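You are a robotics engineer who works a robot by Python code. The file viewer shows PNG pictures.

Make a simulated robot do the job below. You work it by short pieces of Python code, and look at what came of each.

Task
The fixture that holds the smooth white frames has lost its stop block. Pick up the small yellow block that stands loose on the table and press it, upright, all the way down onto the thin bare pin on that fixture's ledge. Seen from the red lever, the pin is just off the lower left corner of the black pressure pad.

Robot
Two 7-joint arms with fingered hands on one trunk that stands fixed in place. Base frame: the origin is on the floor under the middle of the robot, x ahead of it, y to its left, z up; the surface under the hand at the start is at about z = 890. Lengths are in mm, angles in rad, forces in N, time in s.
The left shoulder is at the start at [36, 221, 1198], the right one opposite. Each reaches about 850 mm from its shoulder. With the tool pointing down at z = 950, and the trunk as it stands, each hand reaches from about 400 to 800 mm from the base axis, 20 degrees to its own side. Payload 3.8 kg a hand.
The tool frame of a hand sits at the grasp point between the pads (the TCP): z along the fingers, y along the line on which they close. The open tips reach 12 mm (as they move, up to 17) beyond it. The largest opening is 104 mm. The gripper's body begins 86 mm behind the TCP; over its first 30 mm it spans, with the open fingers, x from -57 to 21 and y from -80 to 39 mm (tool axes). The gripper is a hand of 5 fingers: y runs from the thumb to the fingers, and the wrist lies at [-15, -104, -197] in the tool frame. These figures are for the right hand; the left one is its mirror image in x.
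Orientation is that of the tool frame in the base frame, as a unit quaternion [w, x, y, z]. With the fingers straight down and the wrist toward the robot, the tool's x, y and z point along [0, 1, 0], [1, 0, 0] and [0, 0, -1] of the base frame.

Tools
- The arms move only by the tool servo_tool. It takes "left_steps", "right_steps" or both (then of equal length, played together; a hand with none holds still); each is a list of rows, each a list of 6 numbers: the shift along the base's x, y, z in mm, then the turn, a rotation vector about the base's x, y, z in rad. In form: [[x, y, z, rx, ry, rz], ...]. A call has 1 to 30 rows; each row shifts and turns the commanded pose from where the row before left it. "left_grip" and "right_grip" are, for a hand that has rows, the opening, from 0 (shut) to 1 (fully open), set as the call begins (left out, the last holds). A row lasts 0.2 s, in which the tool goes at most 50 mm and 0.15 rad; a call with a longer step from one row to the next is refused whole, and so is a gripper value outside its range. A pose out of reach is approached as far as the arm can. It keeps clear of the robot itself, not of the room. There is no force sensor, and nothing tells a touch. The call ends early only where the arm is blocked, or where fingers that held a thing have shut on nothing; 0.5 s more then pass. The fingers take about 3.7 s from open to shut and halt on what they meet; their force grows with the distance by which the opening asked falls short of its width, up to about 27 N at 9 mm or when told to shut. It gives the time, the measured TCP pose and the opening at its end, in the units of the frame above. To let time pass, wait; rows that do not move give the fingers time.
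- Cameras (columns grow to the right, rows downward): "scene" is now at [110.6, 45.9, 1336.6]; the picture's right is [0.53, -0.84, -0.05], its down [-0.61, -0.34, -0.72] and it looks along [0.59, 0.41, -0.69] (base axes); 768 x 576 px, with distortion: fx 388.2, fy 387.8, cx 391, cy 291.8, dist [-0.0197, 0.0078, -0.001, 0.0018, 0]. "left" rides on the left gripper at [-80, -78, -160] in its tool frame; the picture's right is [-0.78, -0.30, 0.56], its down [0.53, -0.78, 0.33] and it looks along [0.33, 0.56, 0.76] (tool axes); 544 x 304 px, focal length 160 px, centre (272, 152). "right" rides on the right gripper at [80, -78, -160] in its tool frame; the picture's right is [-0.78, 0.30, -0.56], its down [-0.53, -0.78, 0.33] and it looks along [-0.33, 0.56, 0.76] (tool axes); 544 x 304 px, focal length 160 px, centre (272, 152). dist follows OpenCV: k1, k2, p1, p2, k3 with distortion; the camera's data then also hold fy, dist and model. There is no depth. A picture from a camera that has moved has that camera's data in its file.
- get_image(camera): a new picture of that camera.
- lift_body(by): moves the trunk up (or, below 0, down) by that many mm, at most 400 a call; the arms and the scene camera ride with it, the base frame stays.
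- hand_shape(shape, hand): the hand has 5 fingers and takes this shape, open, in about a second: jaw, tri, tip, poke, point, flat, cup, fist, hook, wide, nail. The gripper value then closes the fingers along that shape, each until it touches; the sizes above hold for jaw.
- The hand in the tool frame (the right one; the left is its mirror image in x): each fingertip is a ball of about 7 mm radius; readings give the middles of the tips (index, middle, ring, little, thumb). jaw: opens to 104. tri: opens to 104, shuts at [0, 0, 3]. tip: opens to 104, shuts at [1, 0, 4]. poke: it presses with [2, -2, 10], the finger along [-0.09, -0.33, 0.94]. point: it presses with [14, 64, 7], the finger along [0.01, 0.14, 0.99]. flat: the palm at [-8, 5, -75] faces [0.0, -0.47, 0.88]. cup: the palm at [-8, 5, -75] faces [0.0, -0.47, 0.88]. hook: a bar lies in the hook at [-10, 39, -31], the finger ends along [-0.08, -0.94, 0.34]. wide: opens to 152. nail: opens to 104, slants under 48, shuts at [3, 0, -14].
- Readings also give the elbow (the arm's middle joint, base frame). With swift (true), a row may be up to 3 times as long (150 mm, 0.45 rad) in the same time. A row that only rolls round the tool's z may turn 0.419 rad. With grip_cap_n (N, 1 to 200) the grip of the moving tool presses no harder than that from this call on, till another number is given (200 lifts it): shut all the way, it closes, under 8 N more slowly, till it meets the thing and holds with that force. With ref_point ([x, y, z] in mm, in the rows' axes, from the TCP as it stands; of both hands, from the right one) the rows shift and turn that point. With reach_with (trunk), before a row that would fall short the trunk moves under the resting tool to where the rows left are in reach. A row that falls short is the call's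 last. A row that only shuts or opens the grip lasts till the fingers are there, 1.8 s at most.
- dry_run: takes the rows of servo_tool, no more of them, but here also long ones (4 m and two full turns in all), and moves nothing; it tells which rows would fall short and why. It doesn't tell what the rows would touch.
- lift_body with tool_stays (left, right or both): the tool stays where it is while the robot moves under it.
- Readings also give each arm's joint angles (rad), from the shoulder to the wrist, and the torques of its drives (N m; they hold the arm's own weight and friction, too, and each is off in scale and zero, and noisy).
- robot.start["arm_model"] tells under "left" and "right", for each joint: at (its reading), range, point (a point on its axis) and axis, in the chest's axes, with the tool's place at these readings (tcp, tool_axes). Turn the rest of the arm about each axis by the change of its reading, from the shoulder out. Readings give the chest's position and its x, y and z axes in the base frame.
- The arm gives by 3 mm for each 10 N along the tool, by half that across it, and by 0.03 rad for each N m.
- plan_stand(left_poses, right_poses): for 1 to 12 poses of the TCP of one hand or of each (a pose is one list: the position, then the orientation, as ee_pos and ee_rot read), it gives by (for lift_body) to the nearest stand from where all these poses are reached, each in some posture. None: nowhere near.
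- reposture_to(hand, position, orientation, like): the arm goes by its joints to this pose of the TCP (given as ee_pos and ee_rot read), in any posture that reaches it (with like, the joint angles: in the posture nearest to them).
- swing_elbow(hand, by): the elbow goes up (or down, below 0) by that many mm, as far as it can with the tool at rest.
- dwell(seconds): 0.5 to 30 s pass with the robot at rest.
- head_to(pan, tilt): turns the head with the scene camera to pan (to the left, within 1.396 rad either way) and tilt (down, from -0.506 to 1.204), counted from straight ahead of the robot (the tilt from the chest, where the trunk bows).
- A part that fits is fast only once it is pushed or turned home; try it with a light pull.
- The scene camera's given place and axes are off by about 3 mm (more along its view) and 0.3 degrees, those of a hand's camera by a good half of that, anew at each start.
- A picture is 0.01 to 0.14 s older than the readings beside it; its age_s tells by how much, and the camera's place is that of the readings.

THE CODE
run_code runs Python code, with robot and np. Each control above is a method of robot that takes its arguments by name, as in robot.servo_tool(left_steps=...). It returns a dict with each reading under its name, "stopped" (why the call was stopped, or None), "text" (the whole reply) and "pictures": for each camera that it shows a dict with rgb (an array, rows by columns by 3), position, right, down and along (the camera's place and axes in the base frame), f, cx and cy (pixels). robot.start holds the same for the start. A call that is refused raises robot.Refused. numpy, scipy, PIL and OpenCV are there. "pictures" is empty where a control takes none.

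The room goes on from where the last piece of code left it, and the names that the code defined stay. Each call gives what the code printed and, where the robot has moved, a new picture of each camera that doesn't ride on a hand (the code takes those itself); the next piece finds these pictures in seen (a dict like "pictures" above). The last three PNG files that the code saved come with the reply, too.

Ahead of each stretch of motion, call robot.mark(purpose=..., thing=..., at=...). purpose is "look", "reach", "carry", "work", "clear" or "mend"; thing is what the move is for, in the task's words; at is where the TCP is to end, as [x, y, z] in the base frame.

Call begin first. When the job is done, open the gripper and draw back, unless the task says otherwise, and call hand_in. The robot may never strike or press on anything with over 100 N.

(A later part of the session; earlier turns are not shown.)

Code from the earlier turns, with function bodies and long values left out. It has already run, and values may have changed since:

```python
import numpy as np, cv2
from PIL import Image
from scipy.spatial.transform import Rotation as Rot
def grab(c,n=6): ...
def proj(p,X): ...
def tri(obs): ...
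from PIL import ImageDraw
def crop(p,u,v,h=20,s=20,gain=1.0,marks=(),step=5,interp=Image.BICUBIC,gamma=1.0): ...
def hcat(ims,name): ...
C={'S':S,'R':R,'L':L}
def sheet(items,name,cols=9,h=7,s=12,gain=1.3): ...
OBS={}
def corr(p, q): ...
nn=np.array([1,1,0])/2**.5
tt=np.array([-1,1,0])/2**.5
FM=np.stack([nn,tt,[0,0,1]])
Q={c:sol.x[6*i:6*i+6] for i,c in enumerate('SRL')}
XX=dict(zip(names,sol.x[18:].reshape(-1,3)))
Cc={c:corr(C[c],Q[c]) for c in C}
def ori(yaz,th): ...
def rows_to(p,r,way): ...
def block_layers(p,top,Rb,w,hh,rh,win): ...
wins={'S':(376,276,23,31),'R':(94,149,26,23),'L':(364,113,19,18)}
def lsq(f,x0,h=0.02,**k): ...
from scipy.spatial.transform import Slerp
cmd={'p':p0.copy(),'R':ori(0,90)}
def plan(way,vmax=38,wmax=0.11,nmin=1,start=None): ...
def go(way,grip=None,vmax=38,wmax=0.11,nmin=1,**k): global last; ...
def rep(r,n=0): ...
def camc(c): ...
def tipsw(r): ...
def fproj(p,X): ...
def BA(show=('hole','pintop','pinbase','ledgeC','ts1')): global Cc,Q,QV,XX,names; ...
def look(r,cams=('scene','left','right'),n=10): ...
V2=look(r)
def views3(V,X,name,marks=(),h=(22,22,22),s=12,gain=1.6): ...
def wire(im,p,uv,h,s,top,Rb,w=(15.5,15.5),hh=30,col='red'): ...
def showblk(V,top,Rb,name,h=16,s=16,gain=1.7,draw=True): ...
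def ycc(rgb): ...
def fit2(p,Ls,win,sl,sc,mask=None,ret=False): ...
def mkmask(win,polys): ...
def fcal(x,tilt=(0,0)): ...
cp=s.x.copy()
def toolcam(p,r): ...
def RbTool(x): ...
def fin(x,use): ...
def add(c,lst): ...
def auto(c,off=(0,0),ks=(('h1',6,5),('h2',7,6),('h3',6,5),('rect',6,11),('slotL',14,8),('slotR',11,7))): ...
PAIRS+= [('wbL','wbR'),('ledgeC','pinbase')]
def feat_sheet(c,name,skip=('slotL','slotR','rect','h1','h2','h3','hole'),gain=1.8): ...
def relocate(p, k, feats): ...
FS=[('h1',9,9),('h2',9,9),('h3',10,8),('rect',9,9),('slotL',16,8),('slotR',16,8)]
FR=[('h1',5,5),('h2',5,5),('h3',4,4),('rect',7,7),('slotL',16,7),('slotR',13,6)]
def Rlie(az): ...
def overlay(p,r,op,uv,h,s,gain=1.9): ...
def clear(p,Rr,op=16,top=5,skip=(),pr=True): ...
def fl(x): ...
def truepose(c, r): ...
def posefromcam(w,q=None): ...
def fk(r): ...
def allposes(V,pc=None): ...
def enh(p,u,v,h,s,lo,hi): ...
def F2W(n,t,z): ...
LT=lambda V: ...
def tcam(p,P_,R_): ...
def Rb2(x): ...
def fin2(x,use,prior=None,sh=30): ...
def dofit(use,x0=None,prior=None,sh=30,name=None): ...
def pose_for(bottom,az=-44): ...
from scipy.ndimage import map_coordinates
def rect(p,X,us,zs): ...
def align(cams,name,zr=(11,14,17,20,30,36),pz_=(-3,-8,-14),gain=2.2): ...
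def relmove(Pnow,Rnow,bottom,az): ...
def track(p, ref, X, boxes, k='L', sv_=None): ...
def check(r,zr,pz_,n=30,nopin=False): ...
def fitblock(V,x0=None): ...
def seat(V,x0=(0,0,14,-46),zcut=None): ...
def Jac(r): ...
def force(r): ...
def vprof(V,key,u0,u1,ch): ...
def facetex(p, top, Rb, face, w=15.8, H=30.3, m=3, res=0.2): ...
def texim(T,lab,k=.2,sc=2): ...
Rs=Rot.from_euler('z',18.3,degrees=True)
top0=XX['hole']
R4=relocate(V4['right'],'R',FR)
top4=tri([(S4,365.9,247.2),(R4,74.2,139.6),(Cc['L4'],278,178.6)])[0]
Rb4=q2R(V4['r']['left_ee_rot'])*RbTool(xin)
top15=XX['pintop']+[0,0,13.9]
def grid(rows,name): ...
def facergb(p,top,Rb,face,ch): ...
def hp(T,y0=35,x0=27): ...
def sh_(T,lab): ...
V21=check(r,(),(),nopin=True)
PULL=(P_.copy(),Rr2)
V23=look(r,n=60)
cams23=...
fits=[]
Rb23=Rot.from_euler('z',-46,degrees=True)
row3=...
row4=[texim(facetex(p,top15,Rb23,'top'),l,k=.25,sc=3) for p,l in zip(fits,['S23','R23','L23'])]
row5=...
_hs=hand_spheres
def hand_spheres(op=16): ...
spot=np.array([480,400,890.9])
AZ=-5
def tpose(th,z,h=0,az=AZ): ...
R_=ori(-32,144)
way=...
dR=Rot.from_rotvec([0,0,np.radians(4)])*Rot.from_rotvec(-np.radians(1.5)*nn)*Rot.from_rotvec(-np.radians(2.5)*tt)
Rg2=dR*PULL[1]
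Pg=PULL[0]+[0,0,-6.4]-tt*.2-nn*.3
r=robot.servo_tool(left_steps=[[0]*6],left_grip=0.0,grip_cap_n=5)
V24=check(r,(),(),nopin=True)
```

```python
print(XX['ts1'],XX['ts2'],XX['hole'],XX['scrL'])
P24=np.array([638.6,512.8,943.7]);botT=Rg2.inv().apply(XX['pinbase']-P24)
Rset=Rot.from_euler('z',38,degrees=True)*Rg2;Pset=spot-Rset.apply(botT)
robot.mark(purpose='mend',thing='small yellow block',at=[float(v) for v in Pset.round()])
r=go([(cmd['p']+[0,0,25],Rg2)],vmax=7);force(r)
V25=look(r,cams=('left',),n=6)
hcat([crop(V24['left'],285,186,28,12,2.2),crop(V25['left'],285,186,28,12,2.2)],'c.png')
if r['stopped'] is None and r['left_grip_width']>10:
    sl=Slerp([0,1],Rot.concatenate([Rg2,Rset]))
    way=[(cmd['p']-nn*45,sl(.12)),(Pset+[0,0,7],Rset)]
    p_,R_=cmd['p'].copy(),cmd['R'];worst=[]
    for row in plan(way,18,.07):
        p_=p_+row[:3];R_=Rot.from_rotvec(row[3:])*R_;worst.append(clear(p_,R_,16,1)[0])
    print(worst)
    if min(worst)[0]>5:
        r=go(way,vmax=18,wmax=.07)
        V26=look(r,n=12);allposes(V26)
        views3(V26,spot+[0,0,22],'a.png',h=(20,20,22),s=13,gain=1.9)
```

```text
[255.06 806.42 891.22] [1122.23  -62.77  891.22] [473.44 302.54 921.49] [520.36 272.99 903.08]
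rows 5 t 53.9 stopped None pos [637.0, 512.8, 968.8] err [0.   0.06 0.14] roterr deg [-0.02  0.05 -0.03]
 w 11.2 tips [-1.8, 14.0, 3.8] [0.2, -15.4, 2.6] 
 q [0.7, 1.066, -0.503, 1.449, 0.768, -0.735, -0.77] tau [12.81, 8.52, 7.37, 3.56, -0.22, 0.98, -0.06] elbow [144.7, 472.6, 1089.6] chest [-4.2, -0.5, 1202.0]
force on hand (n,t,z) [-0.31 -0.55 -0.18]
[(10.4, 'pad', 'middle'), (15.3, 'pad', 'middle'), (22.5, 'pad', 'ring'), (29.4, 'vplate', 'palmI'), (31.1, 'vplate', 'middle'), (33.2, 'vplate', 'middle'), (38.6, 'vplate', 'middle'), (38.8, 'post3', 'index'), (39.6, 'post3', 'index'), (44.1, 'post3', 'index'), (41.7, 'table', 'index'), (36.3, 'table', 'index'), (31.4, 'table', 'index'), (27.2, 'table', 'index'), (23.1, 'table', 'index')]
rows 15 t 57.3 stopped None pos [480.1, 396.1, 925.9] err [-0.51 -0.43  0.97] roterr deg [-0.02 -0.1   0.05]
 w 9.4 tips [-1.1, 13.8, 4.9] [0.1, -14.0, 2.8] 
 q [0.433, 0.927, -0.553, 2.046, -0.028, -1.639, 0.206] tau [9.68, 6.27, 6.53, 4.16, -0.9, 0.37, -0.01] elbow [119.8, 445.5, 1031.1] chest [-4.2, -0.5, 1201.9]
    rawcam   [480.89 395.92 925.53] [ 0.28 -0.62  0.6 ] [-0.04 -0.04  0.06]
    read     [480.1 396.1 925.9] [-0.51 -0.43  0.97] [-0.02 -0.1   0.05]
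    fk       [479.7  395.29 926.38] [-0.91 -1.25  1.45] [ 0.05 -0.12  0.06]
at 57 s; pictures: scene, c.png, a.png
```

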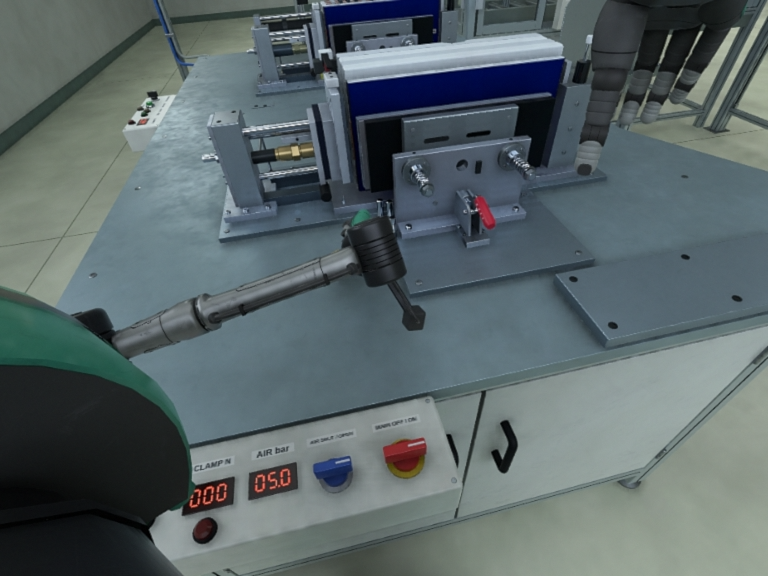

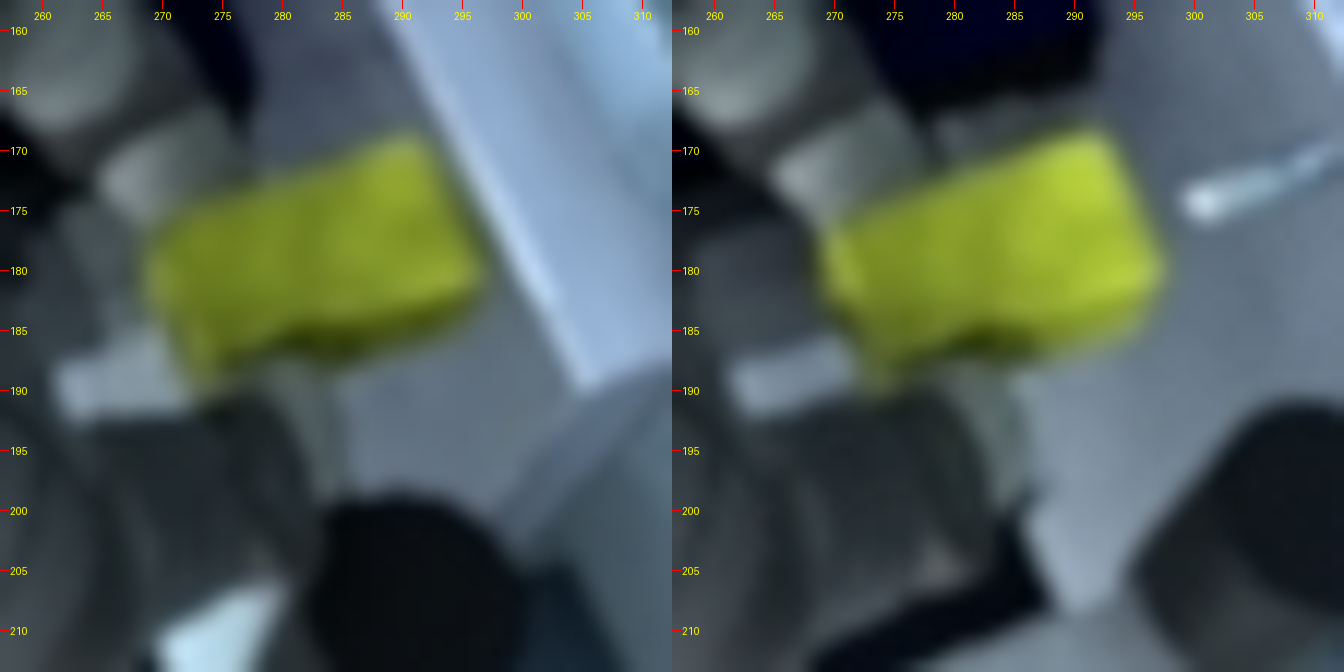

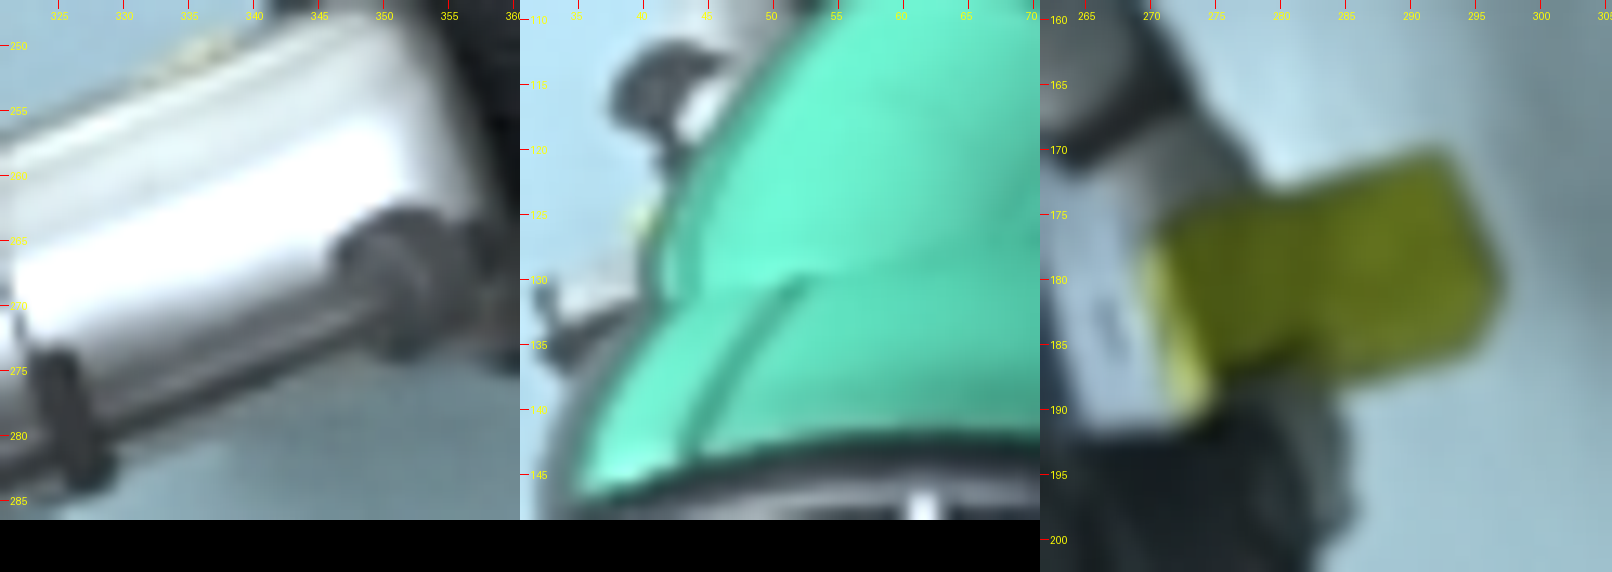

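```python
robot.mark(purpose='mend',thing='small yellow block',at=[480,396,918])
r=go([(cmd['p']+[0,0,-7.5],cmd['R'])],vmax=3.5)
V27=look(r,cams=('left',),n=6)
spot=np.array([480,400,891.2])
r=robot.servo_tool(left_steps=[[0]*6],left_grip=0.3);rep(r,1)
V28=look(r,cams=('left',),n=12)
hcat([crop(V27['left'],285,186,28,12,2.2),crop(V28['left'],285,186,28,12,2.2)],'c.png')
pc=corr(V28['left'],Q['L']);w=(266,165,36,28)
s=lsq(lambda x:fit2(pc,block_layers(pc,np.r_[x[:2],921.5],Rot.from_euler('z',x[2],degrees=True),(15.8,15.8),30.3,2.6,w),w,cp[11],cp[12]),[480,400,-5]);print(s.x)
```

```text
rows 3 t 58.2 stopped None pos [481.9, 397.3, 919.6] err [1.29 0.77 2.17] roterr deg [ 0.01 -0.15 -0.06]
 w 9.4 tips [-1.1, 13.8, 4.9] [0.1, -14.0, 2.8] 
 q [0.424, 0.923, -0.56, 2.032, -0.038, -1.623, 0.216] tau [10.02, 5.5, 6.03, 4.16, -1.06, 0.36, 0.04] elbow [122.3, 442.6, 1027.3] chest [-4.2, -0.5, 1201.9]
rows 1 t 59.8 stopped None pos [481.8, 397.3, 919.7] err [1.19 0.77 2.27] roterr deg [ 0.01 -0.15 -0.06]
 w 29.5 tips [-0.1, 23.4, 3.5] [-0.1, -22.5, 2.5] 
 q [0.424, 0.923, -0.56, 2.032, -0.038, -1.623, 0.216] tau [10.15, 5.75, 6.01, 4.08, -0.98, 0.32, -0.06] elbow [122.3, 442.6, 1027.3] chest [-4.2, -0.5, 1201.9]
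[477.61 397.47 -10.04]
at 60 s; pictures: scene, c.png
```

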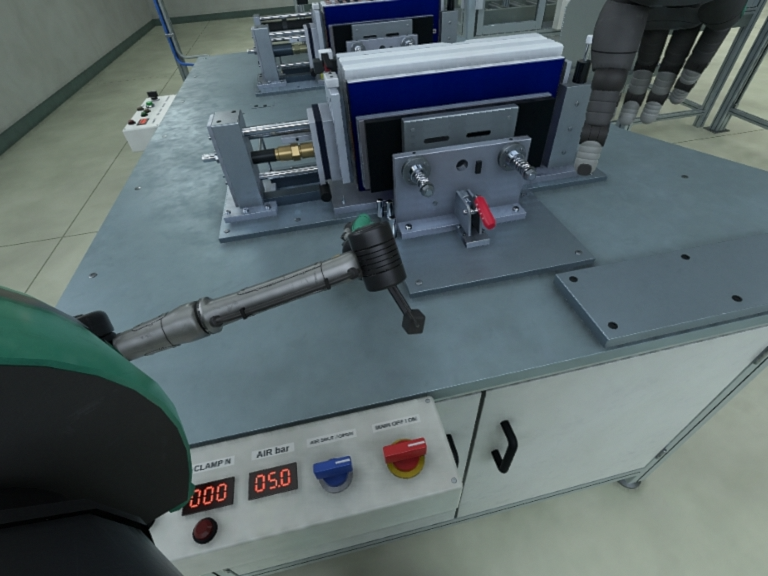

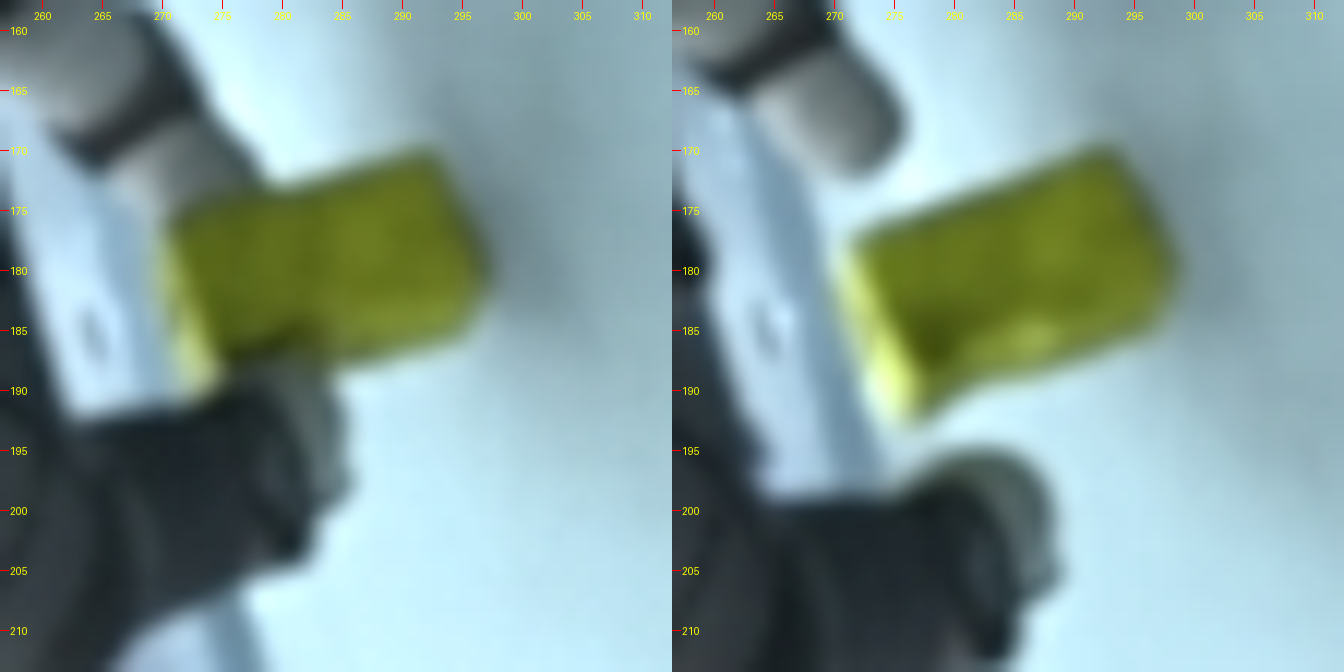

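```python
spot=np.array([478.6,399.8,891.2]);AZ=-8
way=[tpose(95,27,az=AZ),tpose(46,22,az=AZ)]
print(robot.dry_run(left_steps=plan(way,20,.125))['text'])
robot.mark(purpose='mend',thing='small yellow block',at=[float(v) for v in way[-1][0].round()])
r=go(way,vmax=20,wmax=.125)
V29=look(r,n=40);V29['scene']=grab('scene',10);allposes(V29)
views3(V29,spot+[0,0,22],'a.png',h=(20,20,20),s=13,gain=1.7)
```

```text
every row is in reach
left fingertips at the last pose, as now bent (base frame): [[502.0, 396.0, 914.0], [482.0, 442.0, 945.0], [482.0, 460.0, 940.0], [483.0, 473.0, 936.0], [457.0, 403.0, 914.0]]
rows 17 t 63.7 stopped None pos [479.9, 401.6, 917.3] err [ 0.35 -0.66  1.44] roterr deg [-0.03  0.08 -0.25]
 w 29.4 tips [-0.1, 23.4, 3.5] [-0.1, -22.5, 2.5] 
 q [0.239, 0.853, 0.211, 1.356, 1.674, -1.361, -0.202] tau [9.01, 11.31, 5.31, 5.41, 0.89, 0.44, -0.07] elbow [91.7, 443.7, 1017.5] chest [-4.1, -0.4, 1201.9]
    rawcam   [480.8  402.23 916.69] [ 1.25 -0.03  0.83] [-0.06  0.08 -0.2 ]
    read     [479.9 401.6 917.3] [ 0.35 -0.66  1.44] [-0.03  0.08 -0.25]
    fk       [480.12 400.99 916.68] [ 0.57 -1.27  0.82] [-0.07  0.13 -0.19]
at 64 s; pictures: scene, a.png
```

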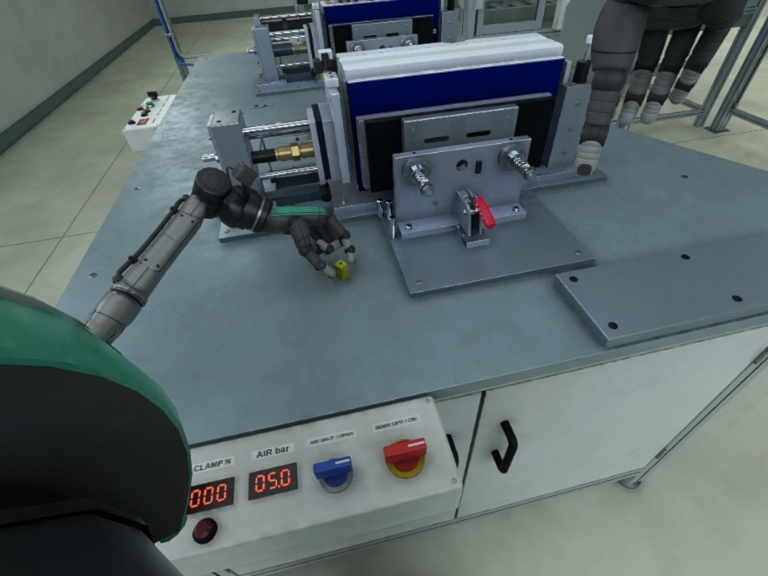

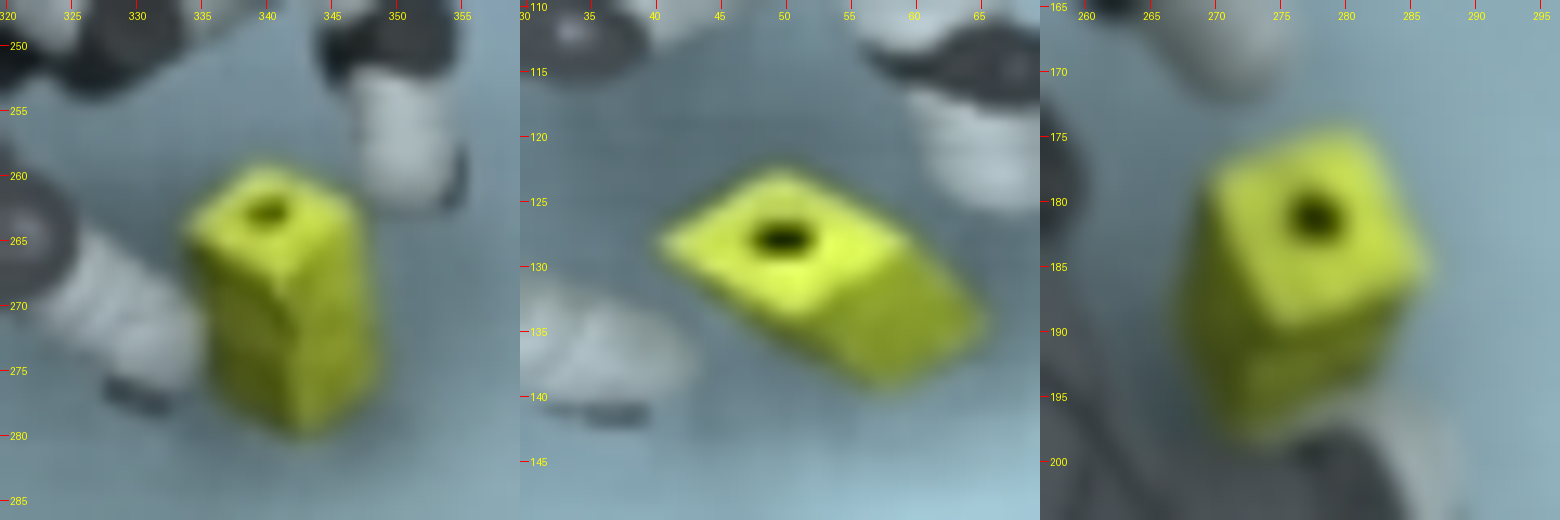

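```python
S29=relocate(V29['scene'],'S',FS);R29=relocate(V29['right'],'R',FR);L29=corr(V29['left'],Q['L'])
top29,e=tri([(S29,340.1,262.9),(R29,49.8,127.9),(L29,277.6,181.2)]);print(top29,e)
def fit1(p,w,i,top,yaw,m=None):
    def f_(x):
        q=dict(p);q['cx']+=x[0];q['cy']+=x[1]
        return fit2(q,block_layers(q,top,Rot.from_euler('z',x[2],degrees=True),x[4:6],30.3,x[3],w),w,cp[7+2*i],cp[8+2*i],m)
    s=lsq(f_,[0,0,yaw,2.6,15.8,15.8]);print(i,s.x);q=dict(p);q['cx']+=s.x[0];q['cy']+=s.x[1];return q,s.x[2]
w=(263,172,27,23)
f29=[fit1(S29,(331,257,21,26),0,top29,-3,mkmask((331,257,21,26),[[(320,262),(333,267),(336,271),(335,278),(320,280)],[(346,250),(356,250),(356,263),(347,263)]])),fit1(R29,(37,120,31,22),1,top29,-3,mkmask((37,120,31,22),[[(30,130),(41,132),(44,137),(42,143),(30,143)],[(59,115),(70,115),(70,127),(61,126)]])),fit1(L29,w,2,top29,-3)]
f0=[fit1(Cc['S'],wins['S'],0,top0,18),fit1(Cc['R'],wins['R'],1,top0,18),fit1(Cc['L2'],(265,171,26,22),2,top0,18),fit1(Cc['L1'],wins['L1'],2,top0,18)]
y29=np.mean([f[1] for f in f29]);Rb29=Rot.from_euler('z',y29,degrees=True)
T0=[facetex(f[0],top0,Rs,'top') for f in f0];T1=[facetex(f[0],top29,Rb29,'top') for f in f29]
grid([[texim(T,'start',k=.2,sc=3) for T in T0],[texim(T,'now',k=.2,sc=3) for T in T1]],'b.png')
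def ring(T,r0=5.2,r1=6.3):
    an=np.radians(np.arange(0,360,10));c=(T.shape[0]-1)/2;o=[]
    for a in an:
        k=1/(abs(np.cos(a))**3+abs(np.sin(a))**3)**(1/3);rr=np.linspace(r0,r1,5)*k*5
        o.append(map_coordinates(T,[c-rr*np.sin(a),c+rr*np.cos(a)],order=1).mean())
    o=np.log(o);Am=np.c_[np.ones(36),np.cos(an),np.sin(an),np.cos(4*an),np.sin(4*an)]
    return (o-Am@np.linalg.lstsq(Am,o,rcond=None)[0])*100
g0=[ring(T) for T in T0];g1=[ring(T) for T in T1]
print('within start\n',np.corrcoef(g0),'\nwithin now\n',np.corrcoef(g1))
a=np.mean(g0,0);b=np.mean(g1,0);print(a.round(1),'\n',b.round(1))
print('rot',[np.corrcoef(a,np.roll(b,9*k))[0,1].round(2) for k in range(4)],'mirror',[np.corrcoef(a,np.roll(np.roll(b[::-1],1),9*k))[0,1].round(2) for k in range(4)])
hcat([enh(V2['left'],278,183,13,20,50,125),enh(V29['left'],278,184,13,20,55,135)],'a.png')
row1=[texim(facetex(p,t_,R_,f),l,k=.3,sc=1.8) for p,t_,R_,f,l in[(f0[0][0],top0,Rs,2,'A S0'),(f0[2][0],top0,Rs,2,'A L2'),(f0[1][0],top0,Rs,3,'B R0'),(R4,top4,Rb4,3,'B R4'),(f29[0][0],top29,Rb29,2,'Lf S29'),(f29[2][0],top29,Rb29,2,'Lf L29'),(f29[0][0],top29,Rb29,3,'F S29'),(f29[1][0],top29,Rb29,3,'F R29')]]
grid([row1],'c.png')
```

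```text
S 6 2.8286123243935437 [-0.05  0.17 -0.36] [-0.   -0.01 -0.01]
R 6 4.611102697861814 [-0.25 -0.43  0.19] [ 0.01 -0.04  0.07]
[479.85 399.55 921.34] [0.31, 0.53, 0.39]
0 [-0.12  0.18 -3.75  2.89 15.42 15.8 ]
1 [ 0.33 -0.12 -3.14  2.7  15.57 15.7 ]
2 [ 0.24  0.5  -2.9   2.52 15.41 15.52]
0 [ 0.17  0.18 19.    2.62 15.47 15.68]
1 [ 0.17  0.17 19.12  2.78 15.25 15.72]
2 [ 0.18  0.22 17.74  2.53 15.87 16.05]
2 [ 0.22  0.09 20.08  2.44 14.92 15.56]
within start
 [[1.   0.78 0.64 0.56]
 [0.78 1.   0.85 0.85]
 [0.64 0.85 1.   0.89]
 [0.56 0.85 0.89 1.  ]] 
within now
 [[1.   0.34 0.94]
 [0.34 1.   0.38]
 [0.94 0.38 1.  ]]
[ 1.  -1.  -2.3 -1.5  0.6  1.9  0.7 -0.8 -0.   2.   3.6  3.5  1.6 -0.3 -1.1 -1.6 -2.3 -3.6 -4.5 -3.8 -1.2  1.3  2.4  2.5  3.1  3.2  2.5  1.6  0.6
 -0.5 -1.1 -1.9 -3.5 -3.1 -0.2  1.9] 
 [-3.1 -4.1 -3.5 -2.1  1.   2.   1.6  1.7  1.7  1.8  2.3  1.3  0.1 -1.3 -3.4 -2.8  1.   2.5  0.9 -0.8 -1.7 -1.4 -0.9  0.   0.2 -1.4 -1.6  0.1  2.2
  3.5  3.4  2.3  1.1 -0.2 -1.  -1.6]
rot [np.float64(0.03), np.float64(-0.56), np.float64(0.77), np.float64(-0.22)] mirror [np.float64(-0.13), np.float64(-0.17), np.float64(0.62), np.float64(-0.33)]
at 64 s; pictures: b.png, a.png, c.png
```

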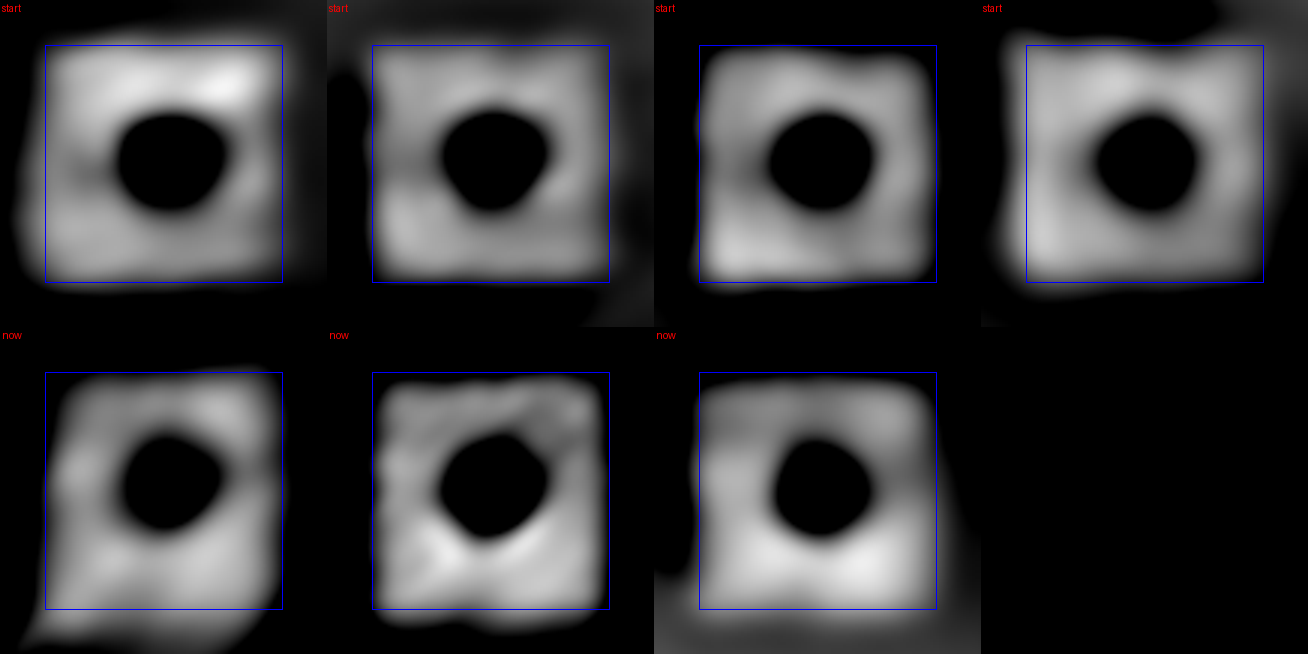

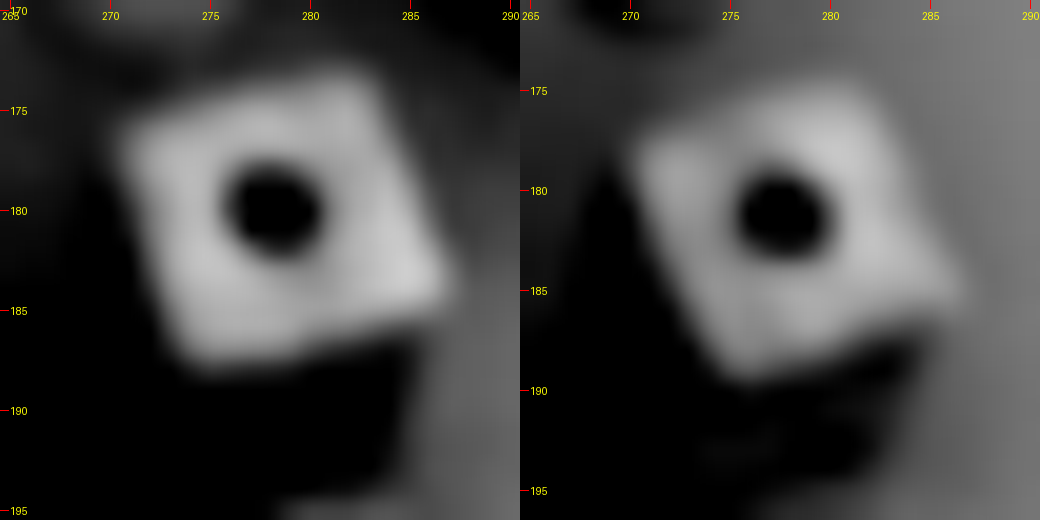

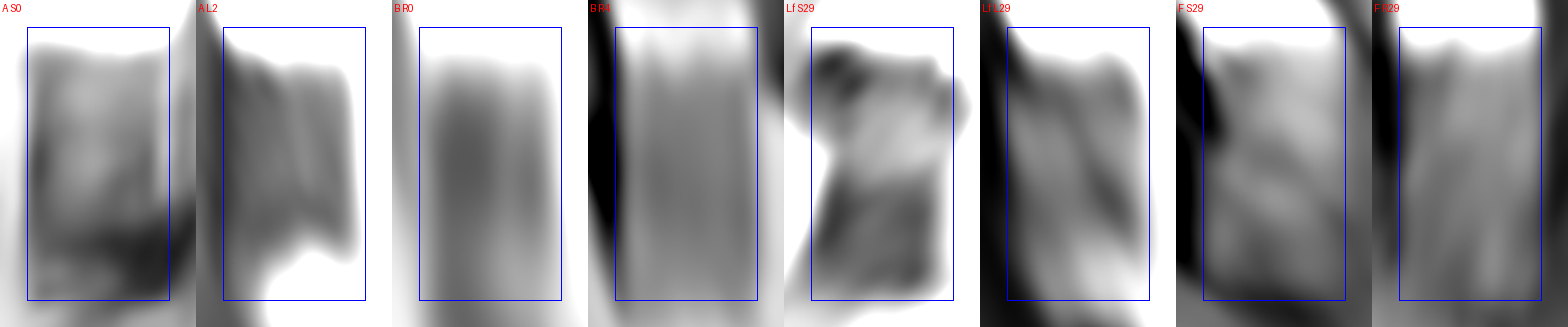

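```python
C['L23']=V23['left'];C['S23']=V23['scene'];C['R23']=V23['right']
auto('S23',ks=FS);auto('R23',ks=FR)
print({k:XX[k][2].round(2) for k in XX})
items=[]
for c in['S23','R23','L23']:
    for k,X in[('top',top15),('ledgeC',XX['ledgeC']),('cyl',XX['cyl']),('wbL',XX['wbL']),('wbR',XX['wbR']),('bs',XX['bs'] if c!='R23' else XX['sm'])]:
        uv=proj(camc(c),X);items.append((c+k,C[c],uv));print(c,k,uv)
for k in['sm','vL','rect','slotL','slotR']:
    uv=proj(camc('L23'),XX[k]);items.append((k,C['L23'],uv));print(k,uv)
sheet(items,'a.png',cols=6,h=9,s=15,gain=1.9)
```

```text
S23 rect [-0.11  0.25]
S23 slotL [ 0.36 -0.1 ]
S23 slotR [ 0.21 -0.02]
R23 h1 [0.32 0.27]
R23 h2 [0.3  0.21]
R23 h3 [0.19 0.12]
R23 rect [0.35 0.47]
R23 slotL [-0.07  0.36]
R23 slotR [0.1  0.37]
{'hole': np.float64(921.49), 'h1': np.float64(910.9), 'h2': np.float64(910.94), 'h3': np.float64(910.91), 'rect': np.float64(1007.0), 'slotL': np.float64(1041.65), 'slotR': np.float64(1041.58), 'vL': np.float64(1044.55), 'vR': np.float64(1044.6), 'ts2': np.float64(891.22), 'scrL': np.float64(903.08), 'scrR': np.float64(903.09), 'ts1': np.float64(891.22), 'pan': np.float64(885.19), 'bs': np.float64(903.01), 'pintop': np.float64(933.59), 'pinbase': np.float64(916.67), 'ledgeC': np.float64(916.63), 'cyl': np.float64(938.29), 'wbL': np.float64(952.64), 'wbR': np.float64(952.6), 'sm': np.float64(944.81)}
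S23 top [341.51 189.41]
S23 ledgeC [333.16 208.2 ]
S23 cyl [325.99 196.94]
S23 wbL [342.41 183.52]
S23 wbR [350.1  182.37]
S23 bs [297.07 219.35]
R23 top [55.99 33.14]
R23 ledgeC [46.12 48.61]
R23 cyl [31.23 33.9 ]
R23 wbL [57.3  26.07]
R23 wbR [69.25 28.49]
R23 bs [162.39  83.68]
L23 top [340.07 160.09]
L23 ledgeC [369.16 161.14]
L23 cyl [359.4  174.39]
L23 wbL [332.61 163.29]
L23 wbR [327.27 156.  ]
L23 bs [415.85 204.31]
sm [305.88  47.08]
vL [255.91  73.31]
rect [252.97  28.94]
slotL [246.72  82.4 ]
slotR [233.85  60.46]
at 64 s; pictures: a.png
```

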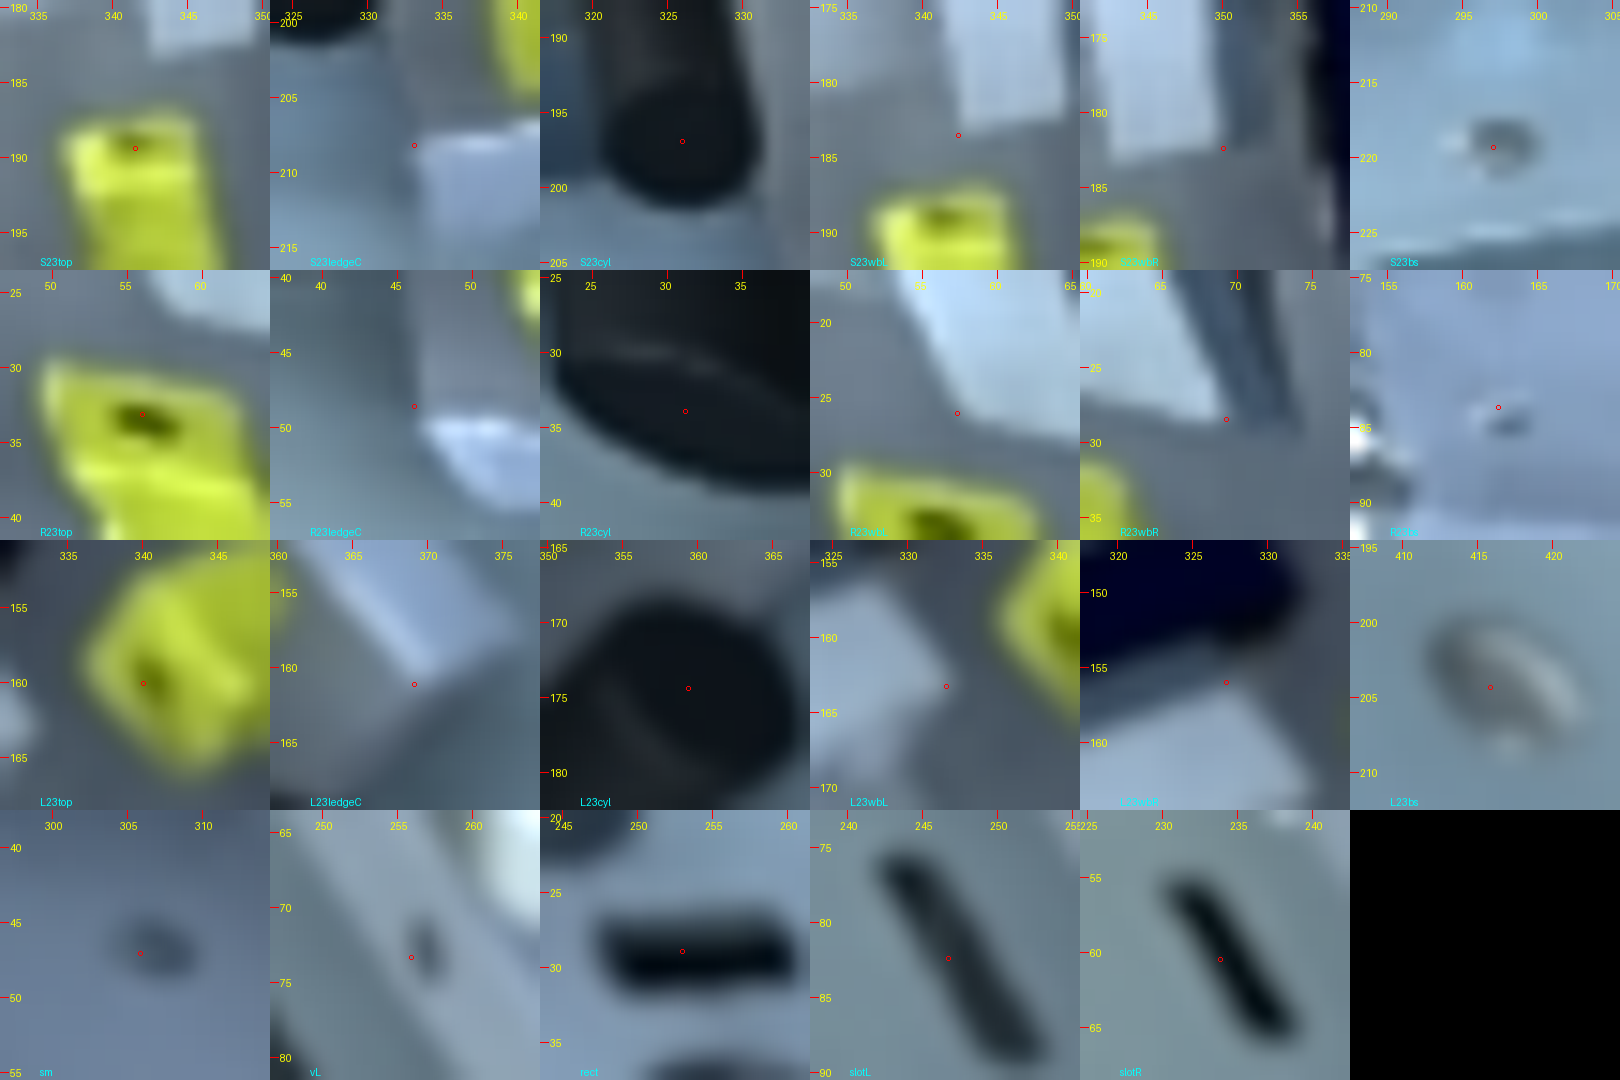

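```python
add('S23',[('seat',(341.3,189.0),.3),('ledgeC',(333.4,208.4),.5),('cyl',(325.9,197.2),.4),('wbL',(342.5,183.4),.5),('wbR',(350,182.3),.5),('bs',(297.3,219.2),.4)])
add('R23',[('seat',(56.3,33.7),.25),('ledgeC',(46.7,49.6),.5),('cyl',(31.8,34.3),.5),('wbL',(57.8,26.6),.5),('wbR',(69.6,28.8),.5),('sm',(162.6,84.3),.4)])
add('L23',[('seat',(340.5,159.9),.2),('ledgeC',(369.8,161.4),.5),('cyl',(359.9,174.7),.5),('wbL',(333.1,163.2),.4),('wbR',(328,156.1),.4),('bs',(416.8,204.5),.4),('sm',(306.8,46.8),.3),('vL',(256.8,73.1),.25),('rect',(254,29),.35),('slotL',(247.6,82.6),.35),('slotR',(234.6,60.6),.35)])
OBS['cyl']['R']=(np.array([31.9,34.5]),.6)
PAIRS.append(('bs','scrL'))
XX['seat']=top15.copy()
BA(show=('hole','ts1','bs','pintop','pinbase','ledgeC','seat'))
print('seat - pin',FM@(XX['seat']-XX['pinbase']),'block height',XX['hole'][2]-XX['ts1'][2])
ims=[]
for c in['L11','L23','L7','S']:
    p=Cc[c];a=np.arange(12,-40,-.125);b=np.arange(928,886,-.125);Tt,Z=np.meshgrid(a,b)
    X=XX['ledgeC']*[1,1,0]+np.outer(Tt.ravel(),tt)+np.outer(Z.ravel(),[0,0,1]);uv=fproj(p,X)
    Y=map_coordinates(ycc(p['rgb'])[0],[uv[:,1],uv[:,0]],order=3).reshape(Tt.shape)
    I=Image.fromarray(np.clip((Y-35)*3.2,0,255).astype(np.uint8)).convert('RGB');d=ImageDraw.Draw(I)
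    for z in(903,916,918):d.line([(0,(928-z)*8),(150,(928-z)*8)],fill='red');d.text((2,(928-z)*8-10),str(z),fill='yellow')
    ims.append(I);print(c,np.round(Y[::8,130:400].mean(1)).astype(int))
grid([ims[:2],ims[2:]],'a.png')
```

```text
cost 48.40897852224992 dof 345
S [2.37 0.87 6.67] [ 0.03 -0.   -0.12]
R [ 1.16 -1.05 -4.55] [ 0.06 -0.02  0.13]
L [ 0.74 -2.26 -1.1 ] [-0.02 -0.11  0.02]
 v S [ 0.13  0.14 -0.07] [-0.   -0.    0.01]
 v R [ 0.31  0.08 -0.15] [-0.01  0.02 -0.  ]
 v L [-0.25 -0.24  0.17] [ 0.04 -0.03 -0.02]
 v L1 [0.16 0.11 0.17] [-0.04  0.06  0.  ]
 v L2 [ 0.59 -0.15  0.34] [ 0.02 -0.04  0.01]
 v L4 [-0.43  0.23  0.03] [-0.01 -0.05 -0.01]
 v L5 [ 0.33  0.14 -0.66] [-0.02  0.01  0.01]
 v L6 [-0.69  0.08  1.08] [-0.01 -0.01 -0.01]
 v L7 [ 0.07 -0.55 -0.71] [0.04 0.02 0.05]
 v L10 [ 0.06  0.38 -0.53] [-0.04  0.01 -0.01]
 v L11 [ 0.79 -0.35  0.1 ] [0.02 0.04 0.01]
 v S11 [-0.01 -0.06  0.11] [ 0.  0. -0.]
 v L23 [-0.56  0.08 -0.03] [-0.   -0.04 -0.04]
 v S23 [-0.03 -0.04  0.06] [-0.   -0.   -0.01]
 v R23 [-0.16 -0.21 -0.03] [ 0.01 -0.02  0.02]
hole [473.5  302.61 921.33] [ 548.8  -120.83  921.33] sd [0.92 0.44 0.99]
ts1 [254.9  806.49 890.94] [750.52 390.03 890.94] sd [1.33 2.25 1.15]
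bs [562.91 577.29 902.92] [806.24  10.17 902.92] sd [0.98 0.74 0.88]
pintop [640.16 515.97 933.44] [817.51 -87.81 933.44] sd [1.04 0.59 0.88]
pinbase [640.14 516.   916.52] [817.51 -87.78 916.52] sd [1.05 0.58 0.91]
ledgeC [614.37 522.46 916.48] [803.86 -64.99 916.48] sd [1.05 0.62 0.91]
seat [639.13 514.99 948.79] [816.09 -87.78 948.79] sd [1.3  0.83 1.15]
seat - pin [-1.43  0.   32.27] block height 30.384948726310768
L11 [56 59 61 61 60 59 58 58 58 62 71 83 89 87 83 80 80 80 79 78 77 76 75 75 73 70 65 62 61 62 63 64 66 67 68 70 72 74 78 84 87 83]
L23 [65 65 65 65 63 61 59 56 56 60 68 77 86 90 91 88 85 83 82 81 81 80 79 79 77 75 70 65 61 58 56 57 57 58 59 60 61 62 62 63 64 65]
L7 [61 61 62 64 65 65 65 65 65 68 73 80 86 88 85 82 80 78 77 76 76 75 74 74 72 71 69 67 67 67 68 68 69 70 70 70 71 72 73 73 72 68]
S [ 70  71  72  73  73  72  71  69  68  71  79  92 101 101  95  90  88  87  86  85  85  84  83  83  82  79  75  71  69  69  69  70  70  69  69  71  77
  83  82  74  63  56]
at 64 s; pictures: a.png
```

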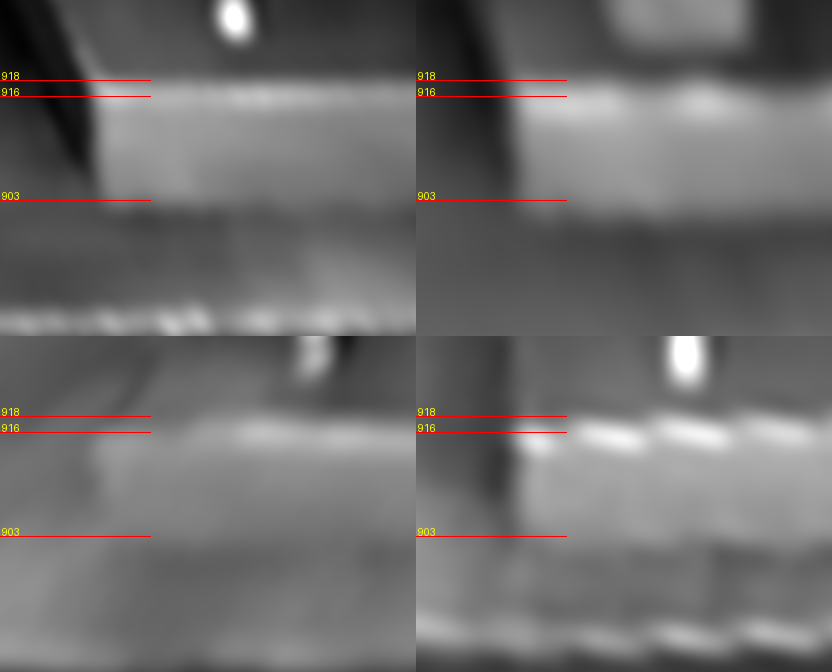

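```python
spot=np.array([479.9,399.6,891.1]);Y0=-3.3
for th,dl in[(100,-100),(110,-100),(110,-120),(120,-120)]:
    way=[tpose(th,21,az=Y0),tpose(th,23,az=Y0+dl/2),tpose(th,21,az=Y0+dl),tpose((th+138)/2,40,az=Y0+dl+45),tpose(138,24,az=Y0+dl+90),(F2W(760,-88,965),ori(-45,138)),(F2W(815,-88,945),ori(-45,138))]
    print(th,dl,robot.dry_run(left_steps=rows_to(cmd['p'],cmd['R'],way))['text'][:200],[clear(*w,30,1)[0] for w in way[:5]])
```

```text
100 -100 every row is in reach
left fingertips at the last pose, as now bent (base frame): [[657.0, 500.0, 943.0], [617.0, 495.0, 984.0], [617.0, 501.0, 1002.0], [618.0, 504.0, 1014.0], [624.0, 532.0, 944.0]] [(13.9, 'table', 'index'), (15.9, 'table', 'index'), (13.9, 'table', 'index'), (32.9, 'table', 'index'), (16.9, 'table', 'index')]
110 -100 every row is in reach
left fingertips at the last pose, as now bent (base frame): [[657.0, 500.0, 943.0], [616.0, 495.0, 984.0], [616.0, 501.0, 1002.0], [618.0, 504.0, 1014.0], [624.0, 532.0, 944.0]] [(13.9, 'table', 'index'), (15.9, 'table', 'index'), (13.9, 'table', 'index'), (32.9, 'table', 'index'), (16.9, 'table', 'index')]
110 -120 every row is in reach
left fingertips at the last pose, as now bent (base frame): [[657.0, 500.0, 943.0], [616.0, 495.0, 984.0], [616.0, 501.0, 1002.0], [618.0, 504.0, 1014.0], [624.0, 532.0, 944.0]] [(13.9, 'table', 'index'), (15.9, 'table', 'index'), (13.9, 'table', 'index'), (32.9, 'table', 'index'), (16.9, 'table', 'index')]
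120 -120 every row is in reach
left fingertips at the last pose, as now bent (base frame): [[657.0, 500.0, 943.0], [616.0, 495.0, 984.0], [616.0, 501.0, 1002.0], [618.0, 504.0, 1014.0], [624.0, 532.0, 944.0]] [(13.9, 'table', 'index'), (15.9, 'table', 'index'), (13.9, 'table', 'index'), (32.9, 'table', 'index'), (16.9, 'table', 'index')]
at 64 s; pictures: scene
```

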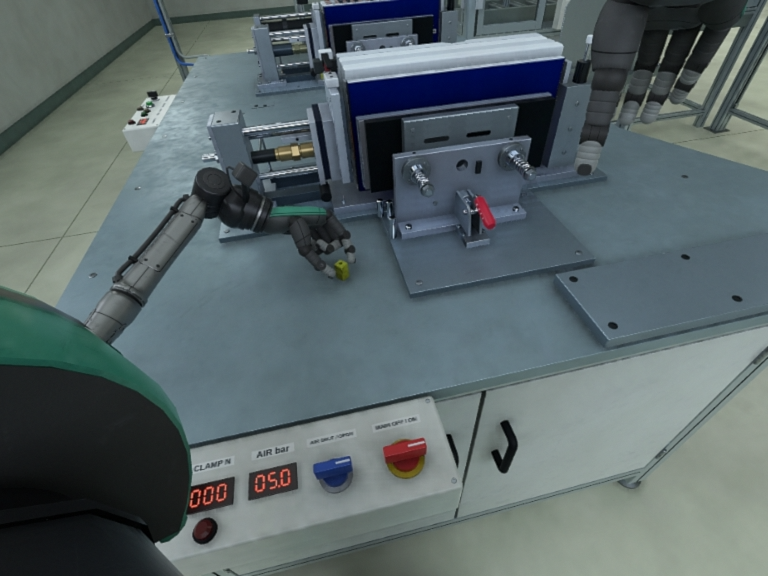

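```python
w=tpose(110,22,az=Y0);robot.mark(purpose='mend',thing='small yellow block',at=[float(v) for v in w[0].round()])
r=go([(w[0]-[0.6,-0.2,0.9],w[1])],wmax=.125)
V30=look(r,n=8);allposes(V30)
views3(V30,spot+[0,0,22],'a.png',marks=list(tipsw(r))+[spot+[0,0,30.3]],h=(20,20,22),s=13,gain=1.7)
print(tipsw(r).mean(0)-spot)
```

```text
rows 12 t 66.4 stopped None pos [480.3, 399.4, 915.9] err [0.47 0.9  0.22] roterr deg [-0.11  0.12 -0.14]
 w 29.4 tips [-0.1, 23.4, 3.5] [-0.1, -22.5, 2.5] 
 q [0.14, 1.105, -0.117, 2.053, 0.581, -1.258, 0.351] tau [9.29, 8.05, 6.72, 3.64, -0.59, 0.58, -0.01] elbow [72.3, 483.9, 1065.4] chest [-4.0, -0.6, 1201.8]
    rawcam   [480.92 400.21 915.72] [1.09 1.71 0.04] [-0.03  0.1  -0.09]
    read     [480.3 399.4 915.9] [0.47 0.9  0.22] [-0.11  0.12 -0.14]
    fk       [479.28 398.18 915.35] [-0.55 -0.32 -0.33] [-0.05  0.16 -0.16]
[ 0.9   0.7  21.94]
at 66 s; pictures: scene, a.png
```

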